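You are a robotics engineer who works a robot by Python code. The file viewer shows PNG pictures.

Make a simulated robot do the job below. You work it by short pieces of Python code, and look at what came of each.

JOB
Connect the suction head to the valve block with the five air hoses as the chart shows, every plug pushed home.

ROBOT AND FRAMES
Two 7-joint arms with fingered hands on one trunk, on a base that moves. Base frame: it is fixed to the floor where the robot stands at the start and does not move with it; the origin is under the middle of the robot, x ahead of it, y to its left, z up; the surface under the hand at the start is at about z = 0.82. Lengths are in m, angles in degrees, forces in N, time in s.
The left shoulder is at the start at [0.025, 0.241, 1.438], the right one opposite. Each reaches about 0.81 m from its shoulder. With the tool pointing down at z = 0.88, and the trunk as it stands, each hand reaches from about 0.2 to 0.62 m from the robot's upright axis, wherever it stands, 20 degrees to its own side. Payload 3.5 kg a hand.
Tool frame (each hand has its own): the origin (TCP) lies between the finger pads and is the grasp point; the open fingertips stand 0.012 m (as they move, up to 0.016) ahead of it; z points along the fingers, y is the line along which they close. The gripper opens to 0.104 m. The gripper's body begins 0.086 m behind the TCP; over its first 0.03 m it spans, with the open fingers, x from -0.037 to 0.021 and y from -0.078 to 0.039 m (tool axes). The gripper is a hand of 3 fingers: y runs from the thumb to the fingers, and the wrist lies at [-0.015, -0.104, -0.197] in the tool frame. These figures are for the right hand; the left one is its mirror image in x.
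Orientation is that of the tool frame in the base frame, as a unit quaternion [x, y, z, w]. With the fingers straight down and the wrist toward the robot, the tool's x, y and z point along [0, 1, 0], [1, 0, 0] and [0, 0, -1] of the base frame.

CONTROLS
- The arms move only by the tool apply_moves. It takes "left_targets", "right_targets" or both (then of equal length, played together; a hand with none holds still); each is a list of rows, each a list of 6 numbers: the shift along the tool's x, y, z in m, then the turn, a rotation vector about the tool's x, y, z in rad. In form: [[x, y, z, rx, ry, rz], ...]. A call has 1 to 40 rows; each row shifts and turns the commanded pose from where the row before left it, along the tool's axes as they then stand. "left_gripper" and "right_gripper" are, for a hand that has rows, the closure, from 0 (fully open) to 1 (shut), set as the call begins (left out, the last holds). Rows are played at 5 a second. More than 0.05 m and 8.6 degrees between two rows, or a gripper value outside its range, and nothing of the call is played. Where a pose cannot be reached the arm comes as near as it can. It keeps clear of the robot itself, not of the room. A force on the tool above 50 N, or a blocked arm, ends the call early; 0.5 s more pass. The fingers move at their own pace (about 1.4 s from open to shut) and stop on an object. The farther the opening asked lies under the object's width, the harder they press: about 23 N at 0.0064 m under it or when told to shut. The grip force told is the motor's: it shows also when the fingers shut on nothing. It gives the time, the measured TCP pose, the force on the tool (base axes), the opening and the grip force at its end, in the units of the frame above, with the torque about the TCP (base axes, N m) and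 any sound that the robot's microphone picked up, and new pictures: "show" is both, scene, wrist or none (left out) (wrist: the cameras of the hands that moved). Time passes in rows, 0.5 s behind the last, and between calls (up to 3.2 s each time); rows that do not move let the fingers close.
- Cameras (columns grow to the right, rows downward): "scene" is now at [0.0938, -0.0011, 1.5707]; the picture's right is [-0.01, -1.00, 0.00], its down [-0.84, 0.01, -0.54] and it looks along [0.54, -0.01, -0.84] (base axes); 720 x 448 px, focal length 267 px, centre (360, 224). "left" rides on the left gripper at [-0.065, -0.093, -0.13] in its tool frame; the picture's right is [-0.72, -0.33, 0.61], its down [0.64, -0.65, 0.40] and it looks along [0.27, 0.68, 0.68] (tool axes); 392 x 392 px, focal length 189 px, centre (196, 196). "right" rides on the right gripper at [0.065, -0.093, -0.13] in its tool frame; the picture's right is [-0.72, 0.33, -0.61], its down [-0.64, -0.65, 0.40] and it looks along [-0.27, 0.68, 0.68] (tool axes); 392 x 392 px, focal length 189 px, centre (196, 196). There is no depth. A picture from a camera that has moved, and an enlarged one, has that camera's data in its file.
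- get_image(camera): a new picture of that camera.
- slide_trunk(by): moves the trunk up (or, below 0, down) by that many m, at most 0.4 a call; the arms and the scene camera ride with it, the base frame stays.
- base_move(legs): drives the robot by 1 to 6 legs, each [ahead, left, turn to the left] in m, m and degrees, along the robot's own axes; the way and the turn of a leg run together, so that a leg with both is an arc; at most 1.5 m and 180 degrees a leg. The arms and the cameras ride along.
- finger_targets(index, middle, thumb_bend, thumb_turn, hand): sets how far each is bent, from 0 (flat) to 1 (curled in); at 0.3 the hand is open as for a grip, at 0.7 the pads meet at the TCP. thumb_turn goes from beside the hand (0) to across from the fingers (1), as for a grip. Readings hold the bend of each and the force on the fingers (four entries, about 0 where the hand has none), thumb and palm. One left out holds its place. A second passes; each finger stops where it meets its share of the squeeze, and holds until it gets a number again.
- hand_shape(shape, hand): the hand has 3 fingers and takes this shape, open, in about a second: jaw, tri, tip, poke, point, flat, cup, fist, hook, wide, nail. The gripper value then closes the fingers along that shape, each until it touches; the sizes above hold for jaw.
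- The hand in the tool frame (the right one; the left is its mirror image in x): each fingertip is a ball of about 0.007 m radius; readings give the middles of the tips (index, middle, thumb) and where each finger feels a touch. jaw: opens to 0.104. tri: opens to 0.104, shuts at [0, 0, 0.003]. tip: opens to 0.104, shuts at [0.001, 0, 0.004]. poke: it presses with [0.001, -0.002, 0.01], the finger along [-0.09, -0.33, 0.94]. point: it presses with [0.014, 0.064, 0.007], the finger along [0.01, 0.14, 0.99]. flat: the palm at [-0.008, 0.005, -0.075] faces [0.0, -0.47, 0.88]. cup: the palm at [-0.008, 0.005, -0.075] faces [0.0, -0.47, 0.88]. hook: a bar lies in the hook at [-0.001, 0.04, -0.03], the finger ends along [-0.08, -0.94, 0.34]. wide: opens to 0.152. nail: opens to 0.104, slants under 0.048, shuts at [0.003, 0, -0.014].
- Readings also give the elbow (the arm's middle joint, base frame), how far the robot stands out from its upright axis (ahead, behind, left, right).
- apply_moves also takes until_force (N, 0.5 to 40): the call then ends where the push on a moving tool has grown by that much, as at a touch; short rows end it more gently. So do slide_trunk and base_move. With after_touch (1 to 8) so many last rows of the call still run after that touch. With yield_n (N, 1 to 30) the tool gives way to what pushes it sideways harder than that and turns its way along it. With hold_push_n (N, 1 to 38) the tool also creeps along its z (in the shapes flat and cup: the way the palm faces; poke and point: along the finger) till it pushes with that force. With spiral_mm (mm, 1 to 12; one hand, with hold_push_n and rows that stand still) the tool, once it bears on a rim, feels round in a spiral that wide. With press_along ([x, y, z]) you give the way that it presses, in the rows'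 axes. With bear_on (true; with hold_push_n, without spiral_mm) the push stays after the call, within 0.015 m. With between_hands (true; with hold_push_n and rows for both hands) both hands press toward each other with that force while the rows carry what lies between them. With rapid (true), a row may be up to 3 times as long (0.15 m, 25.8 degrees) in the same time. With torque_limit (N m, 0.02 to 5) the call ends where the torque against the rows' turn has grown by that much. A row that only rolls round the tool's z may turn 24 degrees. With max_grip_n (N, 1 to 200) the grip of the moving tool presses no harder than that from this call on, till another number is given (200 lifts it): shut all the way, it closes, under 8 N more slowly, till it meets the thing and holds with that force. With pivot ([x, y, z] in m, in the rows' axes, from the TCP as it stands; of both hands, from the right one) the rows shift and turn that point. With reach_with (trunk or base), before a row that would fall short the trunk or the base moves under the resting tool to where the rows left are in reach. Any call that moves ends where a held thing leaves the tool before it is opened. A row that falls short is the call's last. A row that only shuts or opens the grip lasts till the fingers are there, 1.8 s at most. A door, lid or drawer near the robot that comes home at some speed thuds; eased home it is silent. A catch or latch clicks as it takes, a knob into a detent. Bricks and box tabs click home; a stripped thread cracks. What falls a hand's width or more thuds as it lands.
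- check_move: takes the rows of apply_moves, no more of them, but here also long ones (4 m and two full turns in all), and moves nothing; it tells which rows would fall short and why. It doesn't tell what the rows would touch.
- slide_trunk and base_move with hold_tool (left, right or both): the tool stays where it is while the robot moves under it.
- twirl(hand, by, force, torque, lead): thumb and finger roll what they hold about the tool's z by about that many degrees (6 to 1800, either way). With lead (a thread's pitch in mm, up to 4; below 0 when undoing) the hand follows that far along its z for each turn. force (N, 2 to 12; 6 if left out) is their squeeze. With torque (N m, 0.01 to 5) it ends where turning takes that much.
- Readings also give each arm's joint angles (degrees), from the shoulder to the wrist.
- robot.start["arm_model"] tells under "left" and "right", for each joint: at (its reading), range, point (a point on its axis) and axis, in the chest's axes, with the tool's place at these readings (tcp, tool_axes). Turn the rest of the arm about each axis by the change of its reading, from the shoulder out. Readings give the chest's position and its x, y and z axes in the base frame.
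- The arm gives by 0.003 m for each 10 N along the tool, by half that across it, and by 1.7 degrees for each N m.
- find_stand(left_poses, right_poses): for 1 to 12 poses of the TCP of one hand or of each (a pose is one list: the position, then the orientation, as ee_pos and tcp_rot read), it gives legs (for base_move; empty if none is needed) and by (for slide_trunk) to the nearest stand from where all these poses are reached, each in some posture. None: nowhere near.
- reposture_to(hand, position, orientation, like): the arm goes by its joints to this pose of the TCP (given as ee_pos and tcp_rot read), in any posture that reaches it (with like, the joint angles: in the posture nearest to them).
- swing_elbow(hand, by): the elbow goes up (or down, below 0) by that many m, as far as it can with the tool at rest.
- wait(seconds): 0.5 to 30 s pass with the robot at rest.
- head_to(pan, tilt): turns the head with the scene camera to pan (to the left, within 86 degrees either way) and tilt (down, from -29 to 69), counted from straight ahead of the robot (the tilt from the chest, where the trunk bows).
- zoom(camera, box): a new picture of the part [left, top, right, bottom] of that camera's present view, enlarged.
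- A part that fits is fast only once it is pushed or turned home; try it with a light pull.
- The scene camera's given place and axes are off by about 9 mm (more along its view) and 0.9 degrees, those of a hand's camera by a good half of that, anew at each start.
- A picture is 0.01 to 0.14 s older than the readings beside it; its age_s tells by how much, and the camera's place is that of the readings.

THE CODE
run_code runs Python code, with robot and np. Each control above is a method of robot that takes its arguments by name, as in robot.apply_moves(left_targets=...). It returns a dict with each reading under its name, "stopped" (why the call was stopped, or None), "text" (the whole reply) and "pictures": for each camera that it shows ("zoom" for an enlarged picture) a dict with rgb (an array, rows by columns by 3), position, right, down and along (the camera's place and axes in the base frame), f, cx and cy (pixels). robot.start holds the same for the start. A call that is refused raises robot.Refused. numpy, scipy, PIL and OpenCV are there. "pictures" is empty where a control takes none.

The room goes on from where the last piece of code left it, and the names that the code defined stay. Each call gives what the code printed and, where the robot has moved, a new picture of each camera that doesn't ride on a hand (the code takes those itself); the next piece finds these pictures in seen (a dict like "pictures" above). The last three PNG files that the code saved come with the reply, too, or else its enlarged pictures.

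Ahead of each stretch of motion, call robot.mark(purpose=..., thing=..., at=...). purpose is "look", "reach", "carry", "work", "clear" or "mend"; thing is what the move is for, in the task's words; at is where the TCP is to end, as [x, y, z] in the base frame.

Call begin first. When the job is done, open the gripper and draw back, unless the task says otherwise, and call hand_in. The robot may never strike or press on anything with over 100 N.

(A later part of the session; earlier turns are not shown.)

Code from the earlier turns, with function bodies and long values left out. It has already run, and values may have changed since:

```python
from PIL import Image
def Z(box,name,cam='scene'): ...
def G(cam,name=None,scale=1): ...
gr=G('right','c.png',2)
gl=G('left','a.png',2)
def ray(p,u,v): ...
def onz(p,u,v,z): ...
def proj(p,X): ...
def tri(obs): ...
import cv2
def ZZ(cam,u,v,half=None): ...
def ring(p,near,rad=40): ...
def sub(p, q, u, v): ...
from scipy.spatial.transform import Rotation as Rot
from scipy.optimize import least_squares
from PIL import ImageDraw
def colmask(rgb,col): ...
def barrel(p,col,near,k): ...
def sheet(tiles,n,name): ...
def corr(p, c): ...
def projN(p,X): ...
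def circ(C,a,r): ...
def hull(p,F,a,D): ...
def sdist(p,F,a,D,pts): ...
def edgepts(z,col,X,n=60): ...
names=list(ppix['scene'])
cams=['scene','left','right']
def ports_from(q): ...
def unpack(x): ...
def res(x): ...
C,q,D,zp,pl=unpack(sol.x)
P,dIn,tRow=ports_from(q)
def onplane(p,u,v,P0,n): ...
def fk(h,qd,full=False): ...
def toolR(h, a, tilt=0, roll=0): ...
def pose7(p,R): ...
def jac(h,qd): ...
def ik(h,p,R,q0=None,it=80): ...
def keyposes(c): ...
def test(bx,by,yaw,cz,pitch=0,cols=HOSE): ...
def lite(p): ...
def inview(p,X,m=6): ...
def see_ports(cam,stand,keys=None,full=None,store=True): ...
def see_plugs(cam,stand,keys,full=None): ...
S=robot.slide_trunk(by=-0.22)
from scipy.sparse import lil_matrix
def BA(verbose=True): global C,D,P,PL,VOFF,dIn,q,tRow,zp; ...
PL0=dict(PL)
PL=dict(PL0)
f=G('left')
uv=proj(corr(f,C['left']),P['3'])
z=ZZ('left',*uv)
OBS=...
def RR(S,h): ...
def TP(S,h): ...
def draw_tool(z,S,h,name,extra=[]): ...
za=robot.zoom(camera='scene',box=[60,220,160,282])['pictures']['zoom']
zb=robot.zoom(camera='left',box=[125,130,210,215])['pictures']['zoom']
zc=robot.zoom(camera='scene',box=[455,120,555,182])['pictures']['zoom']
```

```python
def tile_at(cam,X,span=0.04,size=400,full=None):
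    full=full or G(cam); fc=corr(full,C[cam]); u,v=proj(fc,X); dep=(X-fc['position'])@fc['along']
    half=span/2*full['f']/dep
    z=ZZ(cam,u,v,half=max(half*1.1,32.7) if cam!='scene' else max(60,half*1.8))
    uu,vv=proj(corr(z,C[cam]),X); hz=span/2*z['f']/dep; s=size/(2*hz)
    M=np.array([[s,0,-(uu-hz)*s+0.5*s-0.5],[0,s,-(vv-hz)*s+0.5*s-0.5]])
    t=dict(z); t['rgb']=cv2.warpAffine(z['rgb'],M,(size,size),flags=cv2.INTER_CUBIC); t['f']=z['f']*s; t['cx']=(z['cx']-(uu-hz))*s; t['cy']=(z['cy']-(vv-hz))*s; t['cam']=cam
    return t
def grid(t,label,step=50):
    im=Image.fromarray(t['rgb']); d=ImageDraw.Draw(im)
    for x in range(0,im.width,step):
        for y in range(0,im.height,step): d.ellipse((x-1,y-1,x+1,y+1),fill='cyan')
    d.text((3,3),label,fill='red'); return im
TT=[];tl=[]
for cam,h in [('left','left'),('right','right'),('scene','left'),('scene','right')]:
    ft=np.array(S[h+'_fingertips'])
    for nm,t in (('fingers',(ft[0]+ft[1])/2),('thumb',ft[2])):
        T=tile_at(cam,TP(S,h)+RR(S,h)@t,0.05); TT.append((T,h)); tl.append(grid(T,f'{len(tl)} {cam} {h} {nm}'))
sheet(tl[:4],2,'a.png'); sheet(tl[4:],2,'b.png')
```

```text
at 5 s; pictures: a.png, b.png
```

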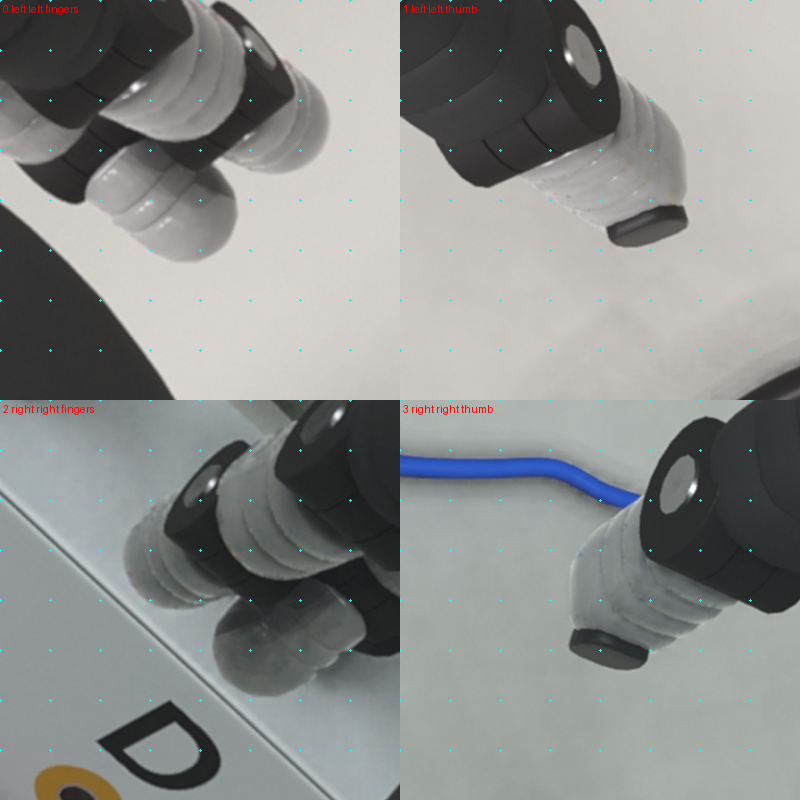

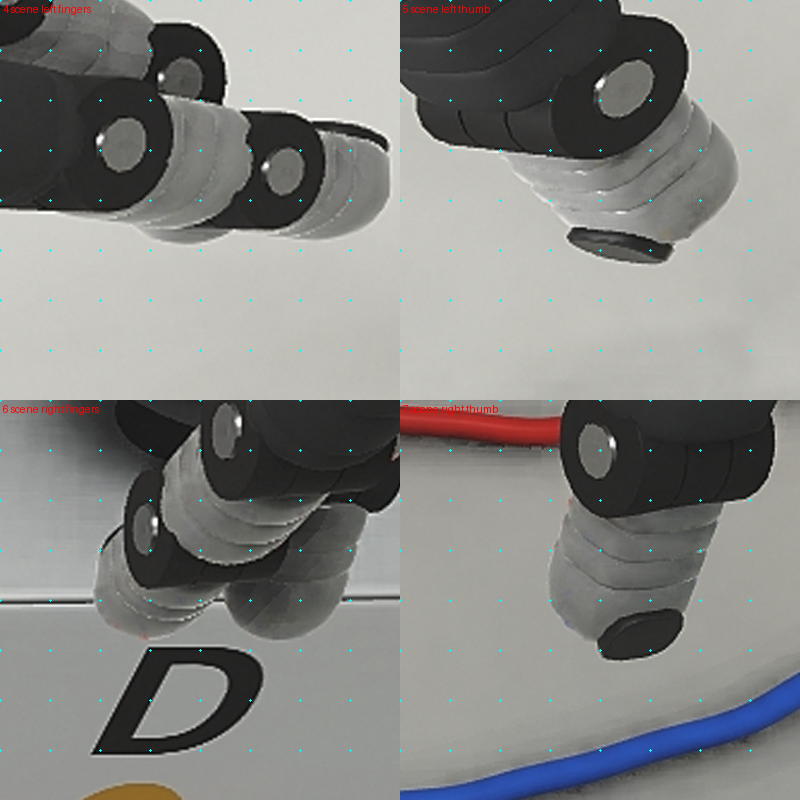

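```python
sil={0:{0:[(329,122),(322,150),(305,165),(280,173),(318,88)],1:[(236,212),(230,238),(212,256),(188,262),(162,254)]},
2:{0:[(124,160),(130,183),(145,200),(168,208),(133,132)],1:[(214,243),(220,268),(238,287),(268,296),(295,288)]},
1:{2:[(286,170),(287,195)]},3:{2:[(170,180),(171,205),(252,250)]},
4:{0:[(391,180),(385,207),(365,228),(325,239)],1:[(185,242),(160,238),(210,237)]},5:{2:[(338,175),(331,203),(312,225),(330,145)]},
6:{0:[(95,190),(103,215),(122,233),(148,239)],1:[(226,190),(235,217),(255,234),(285,239),(315,232),(335,212)]},7:{2:[(150,185),(156,210),(175,232),(195,240),(153,160)]}}
caps={0:{0:(260,47)},2:{0:(203,85)},4:{0:(284,171),2:(123,145)},6:{0:(146,126),2:(227,30)},1:{1:(183,56)},3:{1:(278,84)},5:{1:(226,88)},7:{1:(196,52)}}
NOM=np.array([[0.006,0.059,0.003],[-0.011,0.059,0.004],[0,-0.0595,0.002]])
HOBS=[]
for i,(T,h) in enumerate(TT):
    for j,pts in sil.get(i,{}).items(): HOBS.append((T['cam'],2,lite(T),'tip',j,np.array(pts,float)+0.5,h,TP(S,h),RR(S,h)))
    for j,pt in caps.get(i,{}).items(): HOBS.append((T['cam'],2,lite(T),'cap',j,np.array(pt,float)+0.5,h,TP(S,h),RR(S,h)))
HP=np.r_[0.007,0.0075,np.zeros(9),0.014,0.063,-0.012,0.01,-0.06,-0.02,0.016,0.062,-0.04]
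from scipy.optimize._numdiff import approx_derivative,group_columns
def BA(verbose=True,iters=6):
    global C,q,D,zp,P,dIn,tRow,VOFF,HP
    views=sorted(set((o[0],o[1]) for o in OBS+HOBS),key=str); nv=len(views); nh=31+3*len(names); n0=nh+len(HP)
    x0=np.r_[C['scene'],C['left'],C['right'],q,D,zp,np.array([[PL0[k][0][0],PL0[k][0][1],np.arctan2(PL0[k][1][1],PL0[k][1][0])] for k in names]).ravel(),HP,np.zeros(6*nv)]
    def res(x,sp=None):
        Cc={c:x[6*i:6*i+6] for i,c in enumerate(cams)}; qq=x[18:26]; DD=x[26:30]; z_=x[30]; pl=x[31:nh].reshape(-1,3); hp=x[nh:n0]; V=x[n0:].reshape(-1,6)
        r=list(Cc['scene']/[.005,.005,.008,.009,.009,.009])
        for c in ['left','right']: r+=list(Cc[c]/[.003,.003,.0045,.005,.005,.005])
        r+=[(z_-DD[0]-0.82)/0.005,(DD[3]-0.003)/0.0005]
        r+=list((V/[.0005,.0005,.0005,.0008,.0008,.0008]).ravel())+list(hp[2:11]/0.0005)
        if sp is not None:
            for i in range(18): sp.append([i])
            sp.append([30,26]); sp.append([29])
            for i in range(6*nv): sp.append([n0+i])
            for i in range(9): sp.append([nh+2+i])
        Pp,_,_=ports_from(qq)
        for o in OBS+HOBS:
            c,s,p,kind,k,dat=o[:6]
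            vi=views.index((c,s)); ci=cams.index(c); cols=list(range(6*ci,6*ci+6))+list(range(n0+6*vi,n0+6*vi+6))
            pc=corr(p,Cc[c]+(V[vi] if (kind in('port','plug') or c=='scene') else 0))
            if kind=='port': rr=(proj(pc,Pp[k])-dat)/0.1; cols+=list(range(18,26))
            elif kind=='plug':
                i=names.index(k); F=np.array([pl[i,0],pl[i,1],z_]); a=np.array([np.cos(pl[i,2]),np.sin(pl[i,2]),0])
                rr=(sdist(pc,F,a,DD,dat[::2])+0.5)/2.0; cols+=list(range(26,31))+list(range(31+3*i,34+3*i))
            else:
                h,tp,R=o[6:]; mir=np.array([-1 if h=='left' else 1,1,1]); cols+=list(range(nh,n0))
                if kind=='tip':
                    X=tp+R@((NOM[k]+hp[2+3*k:5+3*k])*mir)
                    rr=np.array([np.linalg.norm(np.cross(X-pc['position'],ray(pc,*uv)[1]))-hp[1 if k==2 else 0] for uv in dat])/(0.0008 if c!='scene' else 0.0012)
                else:
                    X=tp+R@(hp[11+3*k:14+3*k]*mir); rr=(proj(pc,X)-dat)/(4 if c!='scene' else 6)
            r+=list(rr)
            if sp is not None: sp+= [cols]*len(rr)
        return np.array(r)
    sp=[]; res(x0,sp); M=lil_matrix((len(sp),len(x0)))
    for i,cs in enumerate(sp): M[i,cs]=1
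    x=x0.copy(); g=group_columns(M.tocsc())
    for it in range(iters):
        r=res(x); J=approx_derivative(res,x,method='2-point',abs_step=1e-6,sparsity=(M.tocsc(),g)).toarray()
        w=1/np.sqrt(1+(r/1.5)**2); w[:29+6*nv]=1
        H=J.T@(J*w[:,None]); x=x-np.linalg.solve(H+1e-3*np.eye(len(x)),J.T@(w*r))
    C={c:x[6*i:6*i+6] for i,c in enumerate(cams)}; q=x[18:26]; D=x[26:30]; zp=x[30]; pl=x[31:nh].reshape(-1,3); HP=x[nh:n0]
    P,dIn,tRow=ports_from(q); VOFF=dict(zip(views,x[n0:].reshape(-1,6)))
    for k,p_ in zip(names,pl): PL0[k]=(np.array([p_[0],p_[1],zp]),np.array([np.cos(p_[2]),np.sin(p_[2]),0]))
    if verbose:
        print(C,q,np.degrees(q[3]),D,zp,HP); print('sd',np.sqrt(np.diag(np.linalg.inv(H+1e-3*np.eye(len(x)))))[:31]); r=res(x); print('rms',np.sqrt(np.mean(r**2)),np.round(r[-70:],1))
BA(); PL.update({k:PL0[k] for k in names if not k.startswith('black')})
for k in names: print(k,PL[k][0],np.degrees(np.arctan2(PL[k][1][1],PL[k][1][0])))
print(P)
```

```text
{'scene': array([-0.0045, -0.0033, -0.0156, -0.0025,  0.015 ,  0.0072]), 'left': array([-0.0033,  0.0041, -0.0006,  0.0048, -0.0023, -0.0018]), 'right': array([-0.0052, -0.0004, -0.0036,  0.0007,  0.0034, -0.005 ])} [0.6703 0.3114 0.8701 0.1375 0.0551 0.1308 0.0946 0.    ] 7.879203339295889 [0.0081 0.026  0.0349 0.0026] 0.8288665861610186 [ 0.0065  0.0076  0.0003 -0.0001  0.0001  0.0002  0.0001 -0.0001  0.      0.0001 -0.      0.0149  0.0527 -0.0128  0.0104 -0.0532 -0.0192  0.0167
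  0.044  -0.0365]
sd [0.0009 0.0009 0.0008 0.0012 0.0011 0.0008 0.0006 0.0006 0.0008 0.0014 0.0013 0.0009 0.0005 0.0006 0.0008 0.0014 0.0012 0.0008 0.0008 0.0004 0.0009
 0.001  0.0001 0.0002 0.0001 0.0002 0.     0.0002 0.0002 0.0002 0.0009]
rms 0.3677899665029041 [ 0.2 -0.2 -0.4  0.4  0.1  0.2  0.1 -0.3 -0.7 -0.6  0.  -0.6  0.1  0.4 -0.2  0.1  0.2  0.1 -0.1 -0.2  0.  -0.1 -0.3 -0.1  0.1 -0.4 -0.1  0.1 -0.2
 -0.   0.4  0.4 -0.1  0.1  0.3  0.2  0.  -0.  -0.2 -0.1 -0.1 -0.1 -0.1 -0.1  0.1  0.2  0.   0.3  0.1  0.  -0.   0.1  0.2  0.  -0.1 -0.   0.   0.4
  0.3 -0.2  0.4 -0.1  0.1  0.2  0.1  0.  -0.2  0.5  0.4 -0.3]
redL [0.6344 0.3208 0.8289] 97.96647550505858
redR [ 0.7531 -0.5105  0.8289] -81.6045225525226
blueL [0.4506 0.1838 0.8289] 108.47845894628121
blueR [ 0.7162 -0.6125  0.8289] -71.39453088456986
greenL [0.4034 0.1737 0.8289] 97.52938110708862
greenR [ 0.5192 -0.6577  0.8289] -81.94267197291832
yellowL [0.2898 0.3559 0.8289] 94.4647910544301
yellowR [ 0.4201 -0.4631  0.8289] -87.92274508673032
blackL [0.3195 0.4354 0.8272] 104.37621742500903
blackR [ 0.3843 -0.3931  0.8272] -81.94697530770271
{'1': array([0.6703, 0.3114, 0.8701]), '2': array([0.6778, 0.2568, 0.8701]), '3': array([0.6854, 0.2023, 0.8701]), '4': array([0.6929, 0.1477, 0.8701]), '5': array([0.7005, 0.0931, 0.8701]), 'A': array([ 0.7184, -0.0365,  0.8701]), 'B': array([ 0.7314, -0.1301,  0.8701]), 'C': array([ 0.7443, -0.2238,  0.8701]), 'D': array([ 0.7573, -0.3175,  0.8701]), 'E': array([ 0.7703, -0.4112,  0.8701])}
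at 5 s; pictures: none, as the robot has not moved
```

```python
from scipy.interpolate import PchipInterpolator,CubicSpline
from scipy.spatial.transform import Slerp
ZT=zp-D[0]; UP=np.array([0,0,1.]); TILT=12; S0=0.0205
def dense(p0,R0,wps,n=200):
    ps=np.array([p0]+[w[0] for w in wps]); Rs=Rot.from_matrix([R0]+[w[1] for w in wps])
    seg=np.maximum(np.linalg.norm(np.diff(ps,axis=0),axis=1)/0.045,np.degrees((Rs[1:]*Rs[:-1].inv()).magnitude())/8)+1e-3
    t=np.r_[0,np.cumsum(seg)]; tt=np.linspace(0,t[-1],n)
    pp=PchipInterpolator(t,ps)(tt); rr=Slerp(t,Rs)(tt)
    c=np.r_[0,np.cumsum(np.maximum(np.linalg.norm(np.diff(pp,axis=0),axis=1)/0.045,np.degrees((rr[1:]*rr[:-1].inv()).magnitude())/8)+1e-7)]
    return c,pp,rr
def plan(speed=0.8,nmin=2,**W):
    Dn={h:dense(TP(S,h),RR(S,h),w) for h,w in W.items()}
    n=max(nmin,int(np.ceil(max(d[0][-1] for d in Dn.values())/speed+1.6)))
    w=np.minimum(1,np.minimum((np.arange(n)+0.8)/2.0,(n-np.arange(n)-0.3)/2.5)); u=np.r_[0,np.cumsum(w)]/w.sum()
    rows={};poses={}
    for h,(c,pp,rr) in Dn.items():
        s=np.clip(u*c[-1],0,c[-1]); p=np.array([np.interp(s,c,pp[:,i]) for i in range(3)]).T; R=Slerp(c,rr)(s).as_matrix()
        rows[h+'_targets']=[list(map(float,np.r_[R[i].T@(p[i+1]-p[i]),Rot.from_matrix(R[i].T@R[i+1]).as_rotvec()])) for i in range(n)]
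        poses[h]=(p,R)
    return rows,poses
def brief(r,hs=('left','right')):
    print('t',r['time'],'stopped:',r['stopped'])
    for h in hs: print(' ',h,'pos',r[h+'_ee_pos'],'F',r[h+'_wrist_force'],'w',r[h+'_width'],'grip',r[h+'_grasp_force'],'ff',r[h+'_finger forces'],'q',r[h+'_joint angles'])
    known=('time','left_','right_','trunk','robot x','stands','chest','head pan')
    ex=[l for l in r['text'].split('\n') if l and not l.startswith(known)]
    if ex: print('  NOTE',ex)
def go(speed=0.8,nmin=2,kw={},check=True,**W):
    global S
    rows,poses=plan(speed,nmin,**W)
    if check:
        ck=robot.check_move(**rows)
        if 'short' in ck['text'] and 'No row' not in ck['text'] and 'no row' not in ck['text']: print('CHECK',ck['text']); return None
    S=robot.apply_moves(**rows,**kw); brief(S,list(W))
    for h in W: print('  err',h,(TP(S,h)-W[h][-1][0])*1000,'deg',np.degrees(Rot.from_matrix(RR(S,h)@W[h][-1][1].T).as_rotvec()))
    return S
zc=corr(robot.zoom(camera='scene',box=[455,130,575,205])['pictures']['zoom'],C['scene']); Image.fromarray(zc['rgb']).save('a.png')
F,a=PL['redL']; RgL=toolR('left',a,TILT); nL=np.cross(a,UP); gL=F-S0*a-0.044*nL; gL[2]=ZT+0.0175
F,a=PL['redR']; RgR=toolR('right',a,TILT); nR=-np.cross(a,UP); gR=F-S0*a-0.013*nR; gR[2]=ZT+0.0175
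print(gL,gR,nL,nR)
Wl=[(gL+0.03*UP-0.02*nL,RgL),(gL+0.02*UP,RgL)]
Wr=[(gR-0.08*nR+0.08*UP,RgR),(gR+0.02*UP,RgR)]
rows,poses=plan(left=Wl,right=Wr); print(robot.check_move(**rows)['text']); print(poses['right'][0],poses['left'][0])
```

```text
[0.5936 0.2944 0.8383] [ 0.7372 -0.4921  0.8383] [ 0.9903  0.1386 -0.    ] [ 0.9893  0.146  -0.    ]
every row is in reach
left fingertips at the last pose, as now bent (base frame): [[0.651, 0.296, 0.853], [0.65, 0.313, 0.856], [0.535, 0.285, 0.855]]
right fingertips at the last pose, as now bent (base frame): [[0.793, -0.478, 0.854], [0.796, -0.495, 0.857], [0.678, -0.501, 0.856]]
[[ 0.6004 -0.2708  1.0225]
 [ 0.6005 -0.2841  1.0204]
 [ 0.6012 -0.3139  1.015 ]
 [ 0.6031 -0.3467  1.0079]
 [ 0.6061 -0.3792  0.9996]
 [ 0.6107 -0.411   0.9897]
 [ 0.6173 -0.4417  0.9776]
 [ 0.6266 -0.4702  0.9625]
 [ 0.64   -0.4937  0.9428]
 [ 0.6587 -0.5038  0.9174]
 [ 0.6838 -0.5029  0.8951]
 [ 0.7112 -0.4993  0.8759]
 [ 0.7297 -0.4946  0.8634]
 [ 0.7372 -0.4921  0.8583]] [[0.4147 0.3704 0.899 ]
 [0.4198 0.3651 0.899 ]
 [0.4318 0.3534 0.8985]
 [0.4457 0.3412 0.8975]
 [0.4604 0.33   0.8958]
 [0.4757 0.3199 0.8935]
 [0.4917 0.3111 0.8904]
 [0.5084 0.3038 0.8868]
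 [0.5255 0.2981 0.8825]
 [0.5429 0.2942 0.8776]
 [0.5606 0.2921 0.8724]
 [0.5782 0.2918 0.8666]
 [0.5892 0.2934 0.8607]
 [0.5936 0.2944 0.8583]]
at 5 s; pictures: scene, a.png
```

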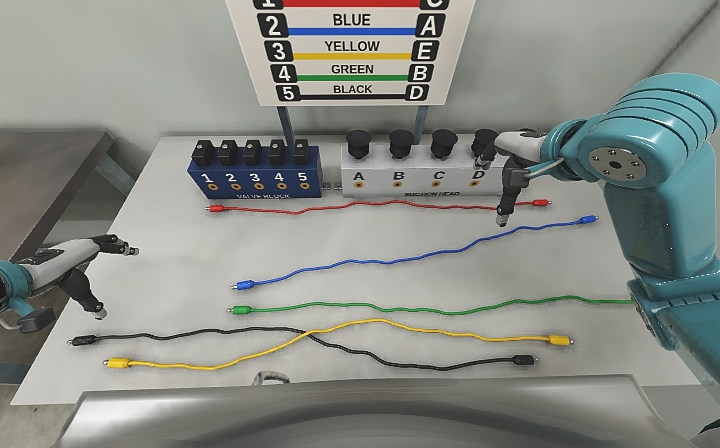

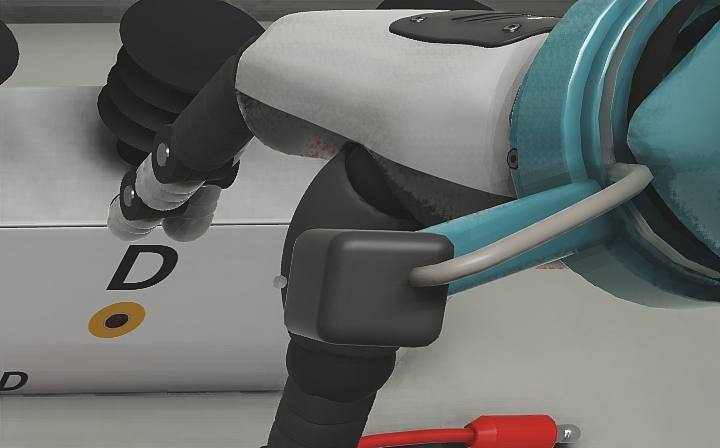

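```python
def go(speed=0.8,nmin=2,kw={},check=True,**W):
    global S
    rows,poses=plan(speed,nmin,**W)
    if check:
        ck=robot.check_move(**rows)
        if 'every row is in reach' not in ck['text']: print('CHECK',ck['text']); return None
    S=robot.apply_moves(**rows,**kw); brief(S,list(W))
    for h in W: print('  err',h,(TP(S,h)-W[h][-1][0])*1000,'deg',np.degrees(Rot.from_matrix(RR(S,h)@W[h][-1][1].T).as_rotvec()))
    return S
robot.mark(purpose='reach',thing='red hose plugs',at=list(map(float,gL)))
go(left=Wl,right=Wr,kw=dict(left_gripper=0.0,right_gripper=0.52))
print(S['chest position'],S['left_fingertips'],S['right_fingertips'])
G('left','a.png',2);G('right','b.png',2)
VIEW=3
def overlay(t,k,label='',hand=None):
    im=Image.fromarray(t['rgb']); d=ImageDraw.Draw(im); tc=corr(t,C[t['cam']])
    if k is not None:
        F,a=k; Pp,h=hull(tc,F,a,D); v=[tuple(Pp[i]) for i in h.vertices]; d.line(v+[v[0]],fill='white',width=1)
    d.text((3,3),label,fill='red'); return im
tl=[]
for h,k in(('left','redL'),('right','redR')):
    for cam in (h,'scene'):
        t=tile_at(cam,PL[k][0]-0.016*PL[k][1],0.12,500); tl.append(overlay(t,PL[k],cam+k))
sheet(tl,2,'c.png')
```

```text
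t 8.3 stopped: None
  left pos [0.5923, 0.2915, 0.8584] F [0.6, -0.2, -0.3] w 0.1037 grip 0.2 ff [0.1, 0.1, 0.0, 0.1, 0.0, 0.0] q [16.3, 30.9, -10.1, 113.2, 13.1, -82.2, 14.6]
  right pos [0.7361, -0.4936, 0.8584] F [0.5, -0.6, 0.7] w 0.0493 grip 0.0 ff [0.1, 0.0, 0.0, 0.0, 0.0, 0.0] q [22.3, 53.4, -15.9, 94.6, 35.4, -61.6, 13.0]
  NOTE ["left joints allow a turn about the tool's z of: [200.0, -200.0]", "right joints allow a turn about the tool's z of: [150.0, -90.0]"]
  err left [-1.3388 -2.8567  0.1405] deg [-0.2996  0.2866 -0.0223]
  err right [-1.1328 -1.5011  0.1405] deg [-0.1226 -0.0231  0.0026]
[0.1983, -0.1005, 1.219] [[-0.0065, 0.058, 0.0028], [0.0109, 0.0599, 0.0033], [0.0002, -0.0585, 0.0022]] [[0.006, 0.0312, 0.0045], [-0.011, 0.0318, 0.0043], [0.0005, -0.0328, 0.003]]
at 8 s; pictures: scene, a.png, b.png, c.png
```

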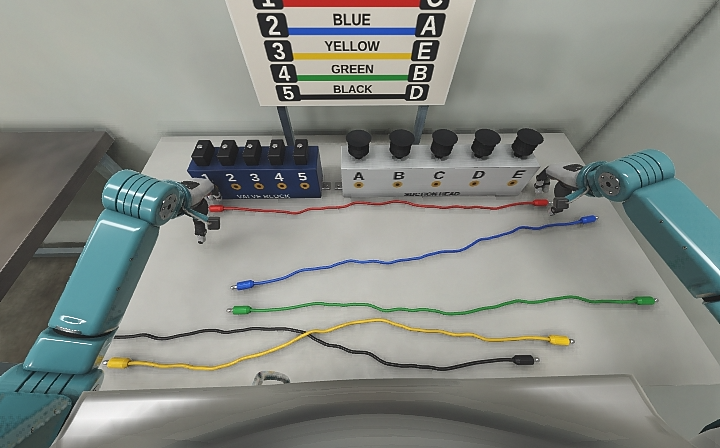

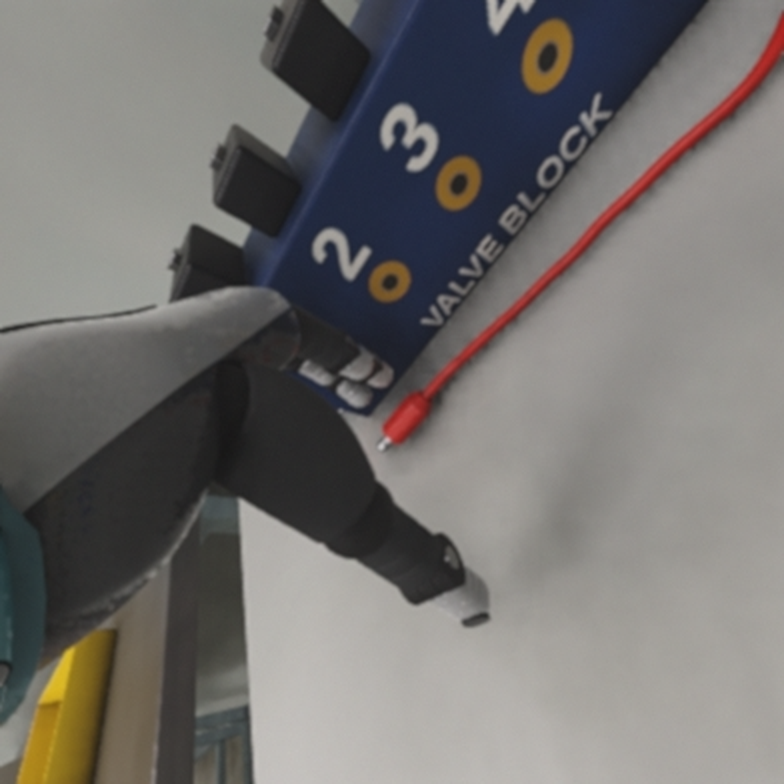

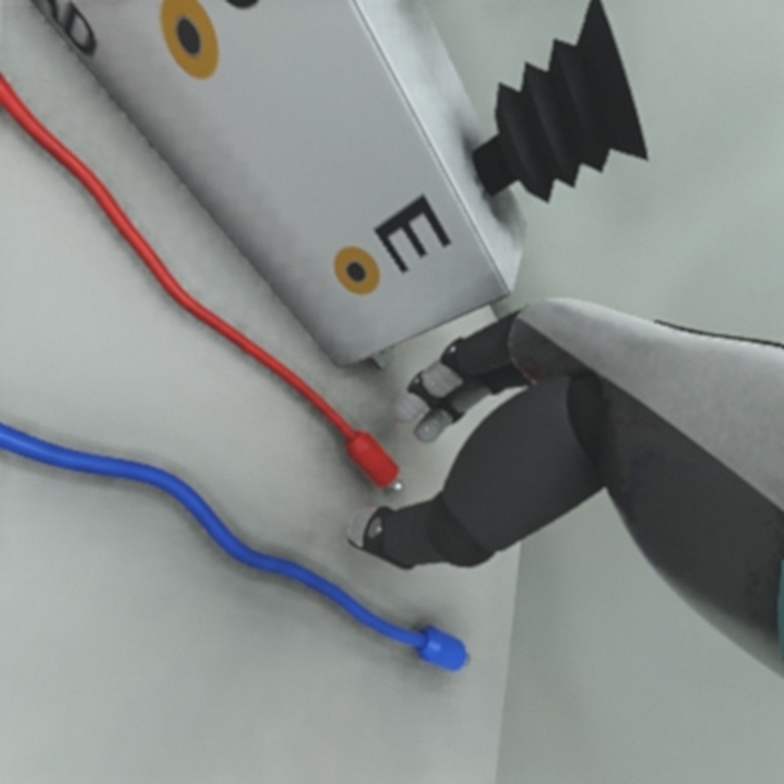

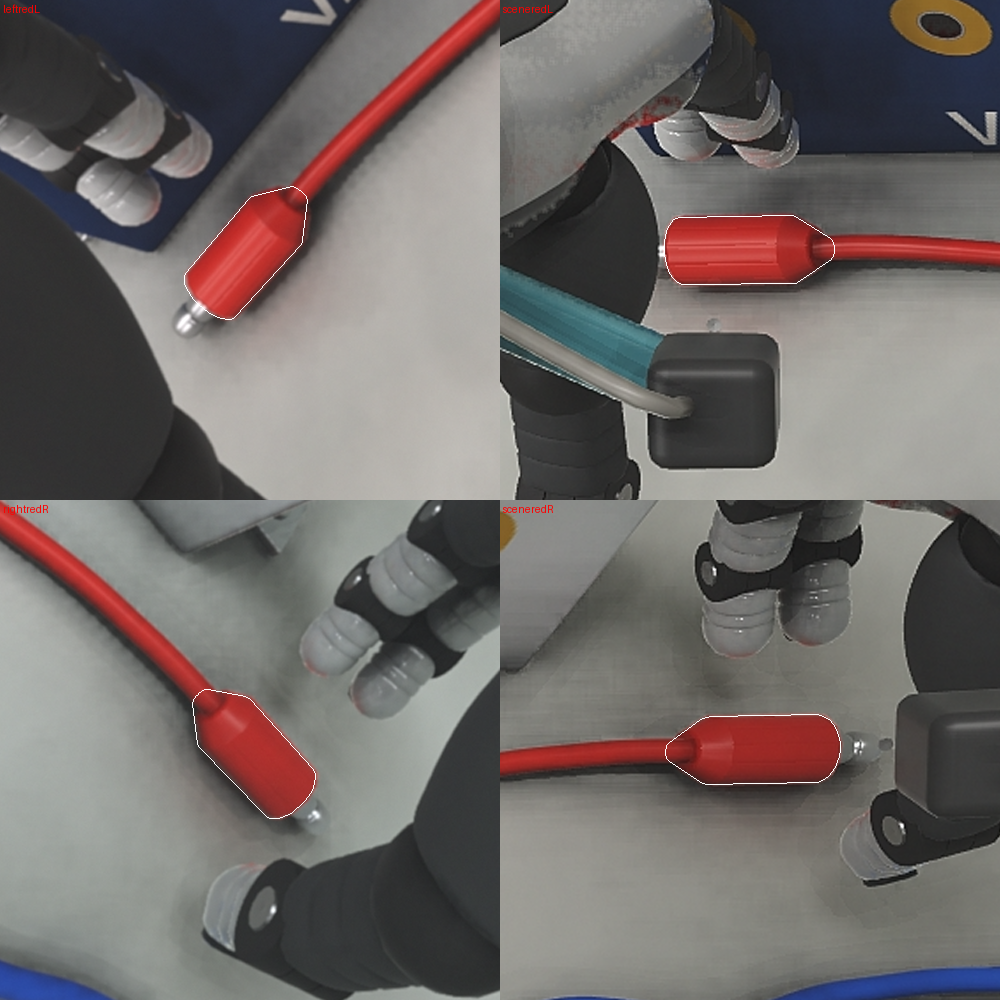

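```python
print(see_ports('left',3,keys='234'),see_plugs('left',3,['redL']),see_ports('right',3,keys='DE'),see_plugs('right',3,['redR','blueR']),see_ports('scene',3,keys='2345ABCDE'),see_plugs('scene',3,['redL','redR','greenR','blueR','blueL','greenL','yellowR']))
BA(verbose=False,iters=3); PL.update({k:PL0[k] for k in names if not k.startswith('black')}); ZT=zp-D[0]; print(q,D,ZT,C)
F,a=PL['redL']; RgL=toolR('left',a,TILT); gL=F-(S0+0.001)*a-0.0445*nL; gL[2]=ZT+0.0155
F,a=PL['redR']; RgR=toolR('right',a,TILT); gR=F-S0*a-0.013*nR; gR[2]=ZT+0.0155
print(gL,gR)
robot.mark(purpose='reach',thing='red hose plugs',at=list(map(float,gL)))
go(left=[(gL,RgL)],right=[(gR,RgR)],speed=0.25,kw=dict(until_force=6))
def still(n=1,**kw):
    global S
    rows={h+'_targets':[[0]*6]*n for h in('left','right') if h+'_gripper' in kw}
    S=robot.apply_moves(**rows,**kw); brief(S,[k[:-8] for k in rows]); return S
def look(keys,span=0.12,name='c.png'):
    tl=[]
    for h,k in keys:
        for cam in (h,'scene'):
            X=TP(S,h) if k is None else PL[k][0]-0.016*PL[k][1]
            t=tile_at(cam,X,span,500); tl.append(overlay(t,None if k is None else PL[k],cam+' '+str(k)))
    sheet(tl,2,name)
look([('left','redL'),('right','redR')])
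```

```text
skip left 3 1.31
skip left 4 1.32
{'2': (1.29, array([ 0.36, -1.11]))} [('redL', 0.3)] {'D': (1.18, array([2.1 , 2.38])), 'E': (1.24, array([0.77, 0.25]))} [('redR', 0.5), ('blueR', 0.6)] {'2': (1.18, array([ 0.05, -0.03])), '3': (1.18, array([ 0.08, -0.04])), '4': (1.18, array([ 0.05, -0.03])), '5': (1.18, array([ 0.09, -0.01])), 'A': (1.22, array([ 0.04, -0.03])), 'B': (1.22, array([ 0.04, -0.02])), 'C': (1.2, array([ 0.08, -0.03])), 'D': (1.22, array([ 0.1 , -0.02])), 'E': (1.21, array([ 0.05, -0.02]))} [('redL', 0.2), ('redR', 0.3), ('greenR', 0.4), ('blueR', 0.4), ('blueL', 0.3), ('greenL', 0.3), ('yellowR', 0.2)]
[ 0.6705  0.3115  0.8697  0.1381  0.0551  0.1309  0.0947 -0.0001] [0.0081 0.0261 0.0345 0.0029] 0.8204084567253688 {'scene': array([-0.005 , -0.0032, -0.0156, -0.0022,  0.0157,  0.0071]), 'left': array([-0.0033,  0.0044,  0.0002,  0.0053, -0.0021, -0.0023]), 'right': array([-0.0054,  0.    , -0.0039,  0.0018,  0.0042, -0.0051])}
[0.5935 0.2933 0.8359] [ 0.7378 -0.4928  0.8359]
t 9.7 stopped: None
  left pos [0.5933, 0.2948, 0.8351] F [0.3, 0.4, -0.5] w 0.1037 grip 0.1 ff [0.1, 0.1, 0.0, 0.0, 0.0, 0.0] q [14.4, 30.3, -10.8, 110.4, 11.0, -77.5, 14.8]
  right pos [0.7385, -0.4917, 0.8354] F [0.5, -0.1, -0.2] w 0.0493 grip 0.0 ff [0.0, 0.0, 0.0, 0.0, 0.0, 0.1] q [21.7, 51.3, -16.9, 91.8, 33.1, -58.9, 13.1]
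  NOTE ["left joints allow a turn about the tool's z of: [200.0, -190.0]", "right joints allow a turn about the tool's z of: [140.0, -90.0]"]
  err left [-0.1667  1.4553 -0.8085] deg [ 0.4612 -0.0724 -0.1234]
  err right [ 0.7099  1.0672 -0.5085] deg [-0.1191 -0.0735 -0.2511]
at 10 s; pictures: scene, c.png
```

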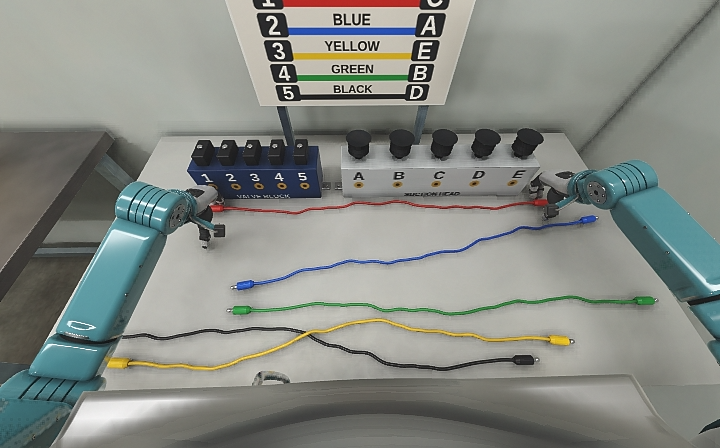

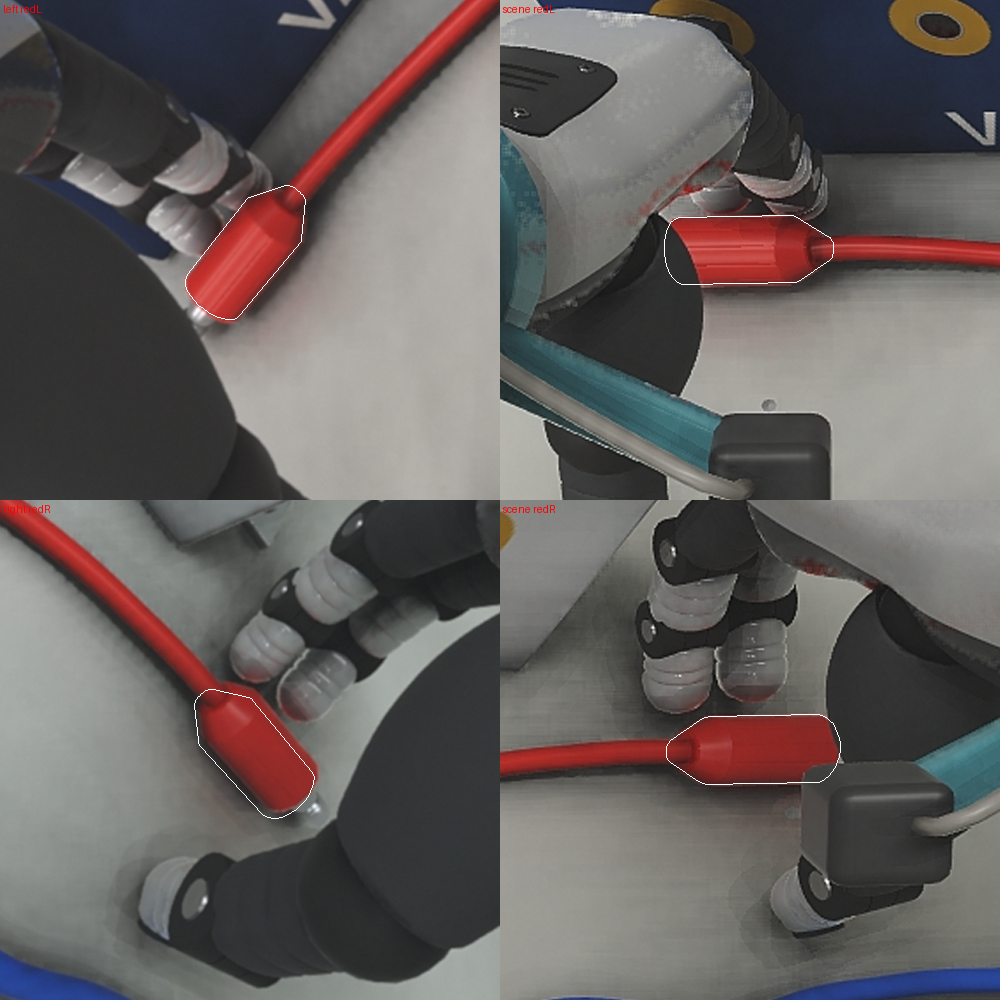

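```python
def camtool(h):
    p=G(h); R=RR(S,h); return R.T@(p['position']-TP(S,h)),R.T@np.c_[p['right'],p['down'],p['along']]
print(camtool('left'),camtool('right'))
still(1,left_gripper=0.78,right_gripper=0.78)
print(camtool('left'),camtool('right'))
print(S['left_fingertips'],S['right_fingertips'])
look([('left',None),('right',None)],0.1)
```

```text
(array([-0.0652, -0.0929, -0.1312]), array([[-0.7225,  0.6377,  0.2672],
       [-0.3246, -0.654 ,  0.6833],
       [ 0.6106,  0.407 ,  0.6795]])) (array([ 0.0668, -0.094 , -0.1312]), array([[-0.7195, -0.6408, -0.268 ],
       [ 0.3261, -0.6522,  0.6843],
       [-0.6133,  0.4049,  0.6782]]))
t 11.9 stopped: None
  left pos [0.5933, 0.2946, 0.8352] F [-0.9, 0.6, -0.8] w 0.0202 grip 0.0 ff [0.0, 0.0, 0.1, 0.0, 0.1, 0.1] q [14.4, 30.3, -10.8, 110.4, 11.0, -77.4, 14.8]
  right pos [0.7384, -0.4919, 0.8356] F [0.0, -0.6, 0.6] w 0.0214 grip 0.0 ff [0.0, 0.0, 0.0, 0.0, 0.0, 0.0] q [21.7, 51.3, -16.9, 91.8, 33.1, -58.9, 13.1]
  NOTE ["left joints allow a turn about the tool's z of: [200.0, -190.0]", "right joints allow a turn about the tool's z of: [140.0, -90.0]"]
(array([-0.0654, -0.0929, -0.1312]), array([[-0.7229,  0.6367,  0.2681],
       [-0.3233, -0.6547,  0.6832],
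       [ 0.6106,  0.4073,  0.6792]])) (array([ 0.0668, -0.094 , -0.1312]), array([[-0.7191, -0.641 , -0.2684],
       [ 0.3261, -0.6523,  0.6843],
       [-0.6137,  0.4046,  0.6781]]))
[[-0.0063, 0.018, 0.0039], [0.0114, 0.0181, 0.0034], [-0.0001, -0.0188, 0.0028]] [[0.0055, 0.0179, 0.0047], [-0.0118, 0.0195, 0.0043], [-0.0002, -0.0195, 0.0033]]
at 12 s; pictures: scene, c.png
```

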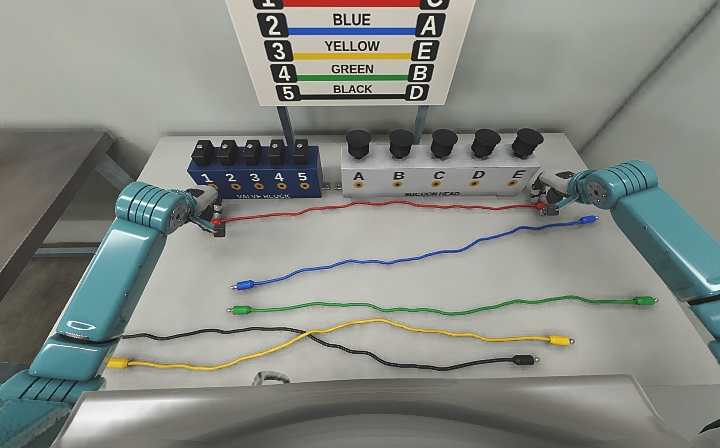

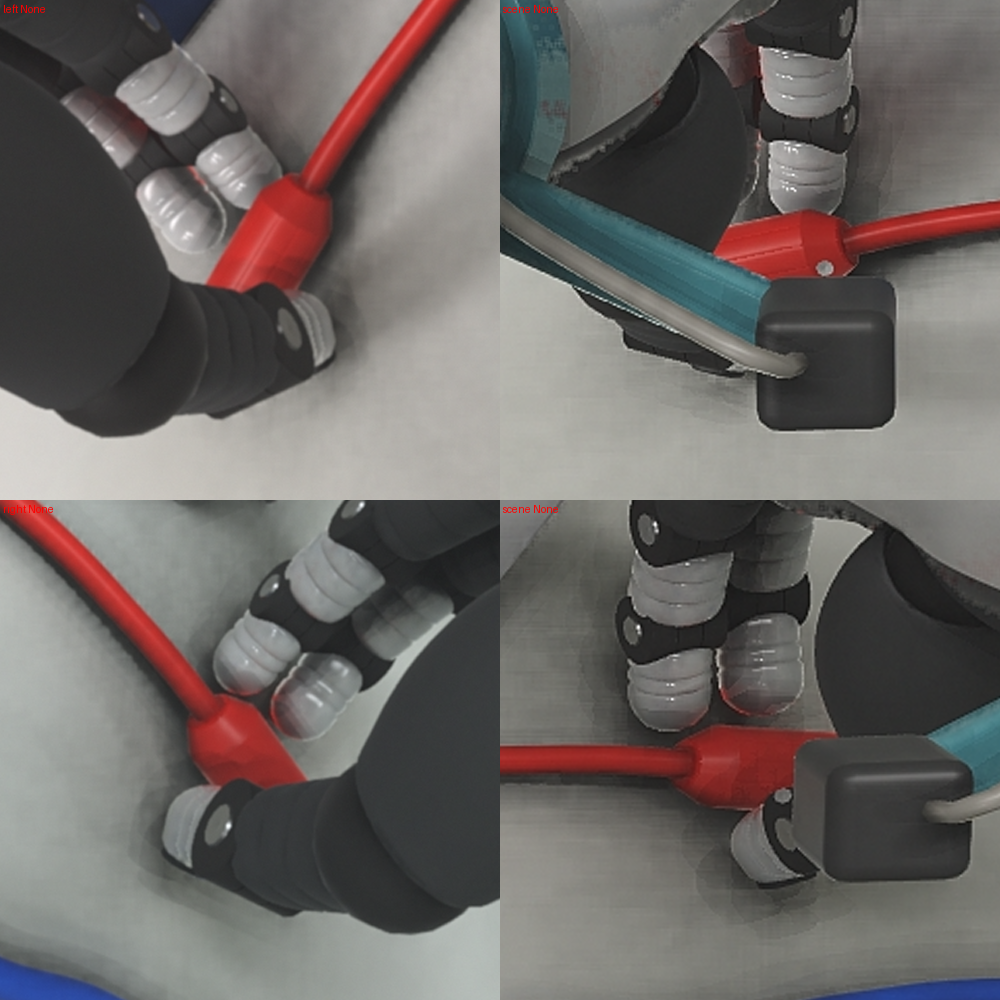

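```python
CT=[]
def addCT():
    for h in('left','right'):
        p,R=camtool(h)
        if h=='left': M=np.diag([-1,1,1.]); p=M@p; R=M@R@np.diag([-1,1,1.])
        CT.append((p,R))
for h,pic in(('left',gl),('right',gr)):
    R=RR(robot.start,h); p=R.T@(pic['position']-TP(robot.start,h)); R=R.T@np.c_[pic['right'],pic['down'],pic['along']]
    if h=='left': M=np.diag([-1,1,1.]); p=M@p; R=M@R@M
    CT.append((p,R))
addCT()
Rn=Rot.from_matrix([c[1] for c in CT]).mean().as_matrix(); print(np.mean([c[0] for c in CT],0),Rn)
pn=np.array([0.065,-0.093,-0.130]); Mx=np.diag([-1,1,1.])
CN=dict(right=(pn,Rn),left=(Mx@pn,Mx@Rn@Mx))
def nomcam(p,h,tp=np.zeros(3),R=np.eye(3)):
    o=dict(p); o['position']=tp+R@CN[h][0]; o['right'],o['down'],o['along']=(R@CN[h][1]).T; return o
# hand-camera views of the own fingers need no pose readings
HOBS=[(o[0],o[1],nomcam(o[2],o[0],o[7],o[8]))+o[3:] if o[0]!='scene' else o for o in HOBS]
BA(verbose=False,iters=3); ZT=zp-D[0]; print(q,D,ZT,C); print({k:v for k,v in VOFF.items() if k[1]>=2})
D2=np.array([0.0081,0.026,0.031,0.005])
def tool_est(h):
    # mean of the TCP reading and of the hand camera's pose reading
    p=G(h); Rc=Rot.from_matrix(np.c_[p['right'],p['down'],p['along']]).as_matrix()@CN[h][1].T
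    R=Rot.from_matrix([Rc,RR(S,h)]).mean().as_matrix()
    return (TP(S,h)+p['position']-R@CN[h][0])/2,R
def plugpts(t,col,X,n=140):
    tc=corr(t,C[t['cam']]); dep=(X-tc['position'])@tc['along']; pxmm=t['f']/dep/1000
    m0=colmask(t['rgb'],col)
    if col=='black': m0=blackmask(t['rgb'])
    m0=cv2.morphologyEx(m0,cv2.MORPH_CLOSE,np.ones((5,5),np.uint8))
    k=int(7.5*pxmm)|1
    m=cv2.morphologyEx(m0,cv2.MORPH_OPEN,cv2.getStructuringElement(cv2.MORPH_ELLIPSE,(k,k)))
    nn,lab,st,cen=cv2.connectedComponentsWithStats(m)
    if nn<2: return None,pxmm
    i=1+np.argmin(np.linalg.norm(cen[1:]-proj(tc,X),axis=1)); kk=int(3*pxmm)|1
    m=(cv2.dilate((lab==i).astype(np.uint8),cv2.getStructuringElement(cv2.MORPH_ELLIPSE,(kk,kk)))>0)&(m0>0)
    cs,_=cv2.findContours(m.astype(np.uint8),cv2.RETR_EXTERNAL,cv2.CHAIN_APPROX_NONE); c=max(cs,key=len)[:,0,:]
    return c[np.linspace(0,len(c)-1,n).astype(int)]+0.5,pxmm
def avec(yaw,pit): return np.array([np.cos(yaw)*np.cos(pit),np.sin(yaw)*np.cos(pit),np.sin(pit)])
def fitplug(views,F0,a0,table=False,prior=0.006,aprior=0.2):
    # views: (corrected camera, edge points, px per mm)
    y0,p0=np.arctan2(a0[1],a0[0]),np.arcsin(a0[2]); M0=F0-0.02*a0
    def unp(x): a=avec(y0+x[3],p0+x[4]); return M0+x[:3]+0.02*a,a
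    def res(x,sc_):
        F,a=unp(x); r=list(x/[prior,prior,prior,aprior,aprior])
        if table: r+=[((F-0.013*a)[2]-zp)/0.0002,a[2]/0.005]
        for tc,pts,k in views:
            sd=(sdist(tc,F,a,D2,pts)+0.5)/k
            rho=np.where(sd>0,np.log1p((sd/(2*sc_))**2)*4,(sd/sc_)**2/(1+(sd/sc_)**2))
            r+=list(np.sign(sd)*np.sqrt(rho)*sc_/0.3*0.5)
        return np.array(r)
    x=np.zeros(5)
    for sc_ in(2,1,0.5,0.3): so=least_squares(res,x,args=(sc_,),x_scale=[.001,.001,.001,.03,.03],max_nfev=30); x=so.x
    return unp(x)+(np.sqrt(np.diag(np.linalg.inv(so.jac.T@so.jac))),)
def drawfit(t,tc,F,a,pts=None,label=''):
    im=Image.fromarray(t['rgb']); d=ImageDraw.Draw(im); Pp,hh=hull(tc,F,a,D2); v=[tuple(Pp[i]) for i in hh.vertices]; d.line(v+[v[0]],fill='white',width=1)
    for c_,r_ in((F+0.0145*a,0.002),(F+0.010*a,0.004),(F-0.031*a,0.005),(F-0.026*a,0.0081)):
        v=[tuple(p_) for p_ in projN(tc,circ(c_,a,r_))]; d.line(v+[v[0]],fill='cyan' if r_<0.005 else (200,200,200),width=1)
    if pts is not None:
        for u,v in pts: d.point((u,v),fill='lime')
    d.text((3,3),label,fill='magenta'); return im
TE={};INH={}
def inhand(h,col,table=False,use=('hand','scene'),span=0.09,guess=None):
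    tp,R=tool_est(h); TE[h]=(tp,R); s=1 if h=='left' else -1
    if guess is None:
        at=np.array([s*np.cos(np.radians(TILT)),0,np.sin(np.radians(TILT))]); Ft=at*S0+np.array([-s*np.sin(np.radians(TILT)),0,np.cos(np.radians(TILT))])*0.006
    else: Ft,at=guess
    F0,a0=tp+R@Ft,R@at; views=[];ts=[]
    for cam in(h,'scene'):
        t=tile_at(cam,F0-0.01*a0,span,500)
        if cam!='scene': t=nomcam(t,h,tp,R)
        pts,k=plugpts(t,col,F0-0.018*a0); tc=corr(t,C[cam]); ts.append((t,tc,pts))
        if pts is not None and ('hand' if cam==h else 'scene') in use: views.append((tc,pts,k))
    F,a,sd=fitplug(views,F0,a0,table)
    Ft,at=R.T@(F-tp),R.T@a; INH[h]=(Ft,at)
    tips=np.array(S[h+'_fingertips']); rel=tips-Ft
    print(h,col,'F',F,'a',a,'tool F',Ft*1000,'tool a',at,'sd',sd*1000,'\n   tips s(mm)',-rel@at*1000,'radial',np.linalg.norm(np.cross(rel,at),axis=1)*1000,'above',((tp+tips@R.T)[:,2]-(F[2]+(rel@at)*a[2]))*1000)
    return [drawfit(t,tc,F,a,pts,t['cam']) for t,tc,pts in ts]
sheet(inhand('left','red',True)+inhand('right','red',True),2,'c.png')
```

```text
[ 0.0651 -0.0933 -0.1305] [[-0.7202 -0.6397 -0.2686]
 [ 0.3253 -0.6532  0.6837]
 [-0.6128  0.405   0.6786]]
[ 0.6706  0.3109  0.8697  0.1368  0.0551  0.1308  0.0946 -0.0001] [0.0081 0.0261 0.0345 0.0029] 0.8205100968679591 {'scene': array([-0.0052, -0.0029, -0.0152, -0.0021,  0.0163,  0.0082]), 'left': array([-0.0034,  0.0036,  0.0005,  0.0054, -0.0011, -0.0011]), 'right': array([-0.0066,  0.0008, -0.0042,  0.0017,  0.0057, -0.0038])}
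{('left', 2): array([-0.0001,  0.0004,  0.0003, -0.0006, -0.0002, -0.    ]), ('left', 3): array([-0.0001,  0.0006,  0.0008, -0.0003, -0.0001,  0.0001]), ('right', 2): array([ 0.0004, -0.    ,  0.0003, -0.    ,  0.0005, -0.0001]), ('right', 3): array([ 0.0004, -0.0001, -0.0009,  0.0005, -0.0002, -0.    ]), ('scene', 2): array([ 0.0001, -0.0001, -0.0001, -0.0001,  0.    ,  0.    ]), ('scene', 3): array([ 0.    ,  0.0001,  0.    ,  0.    , -0.    ,  0.    ])}
left red F [0.5902 0.3065 0.8286] a [-0.3837  0.9235 -0.0002] tool F [10.7106 -1.4305  9.6002] tool a [ 0.9454 -0.252   0.2065] sd [ 0.1863  0.2134  0.1985 17.0332  4.9931] 
   tips s(mm) [22.1557  5.5497  7.2482] radial [14.4403 19.7372 20.3045] above [1.9775 6.2544 4.2841]
right red F [ 0.7416 -0.5106  0.8287] a [ 0.1391 -0.9903 -0.0002] tool F [-18.0017   1.0821  11.327 ] tool a [-0.9775  0.0007  0.2109] sd [ 0.2442  0.3253  0.2006 20.5322  4.995 ] 
   tips s(mm) [24.3584  7.5305 19.1091] radial [16.9044 19.2445 20.9714] above [1.5393 5.5797 4.0724]
at 12 s; pictures: c.png
```

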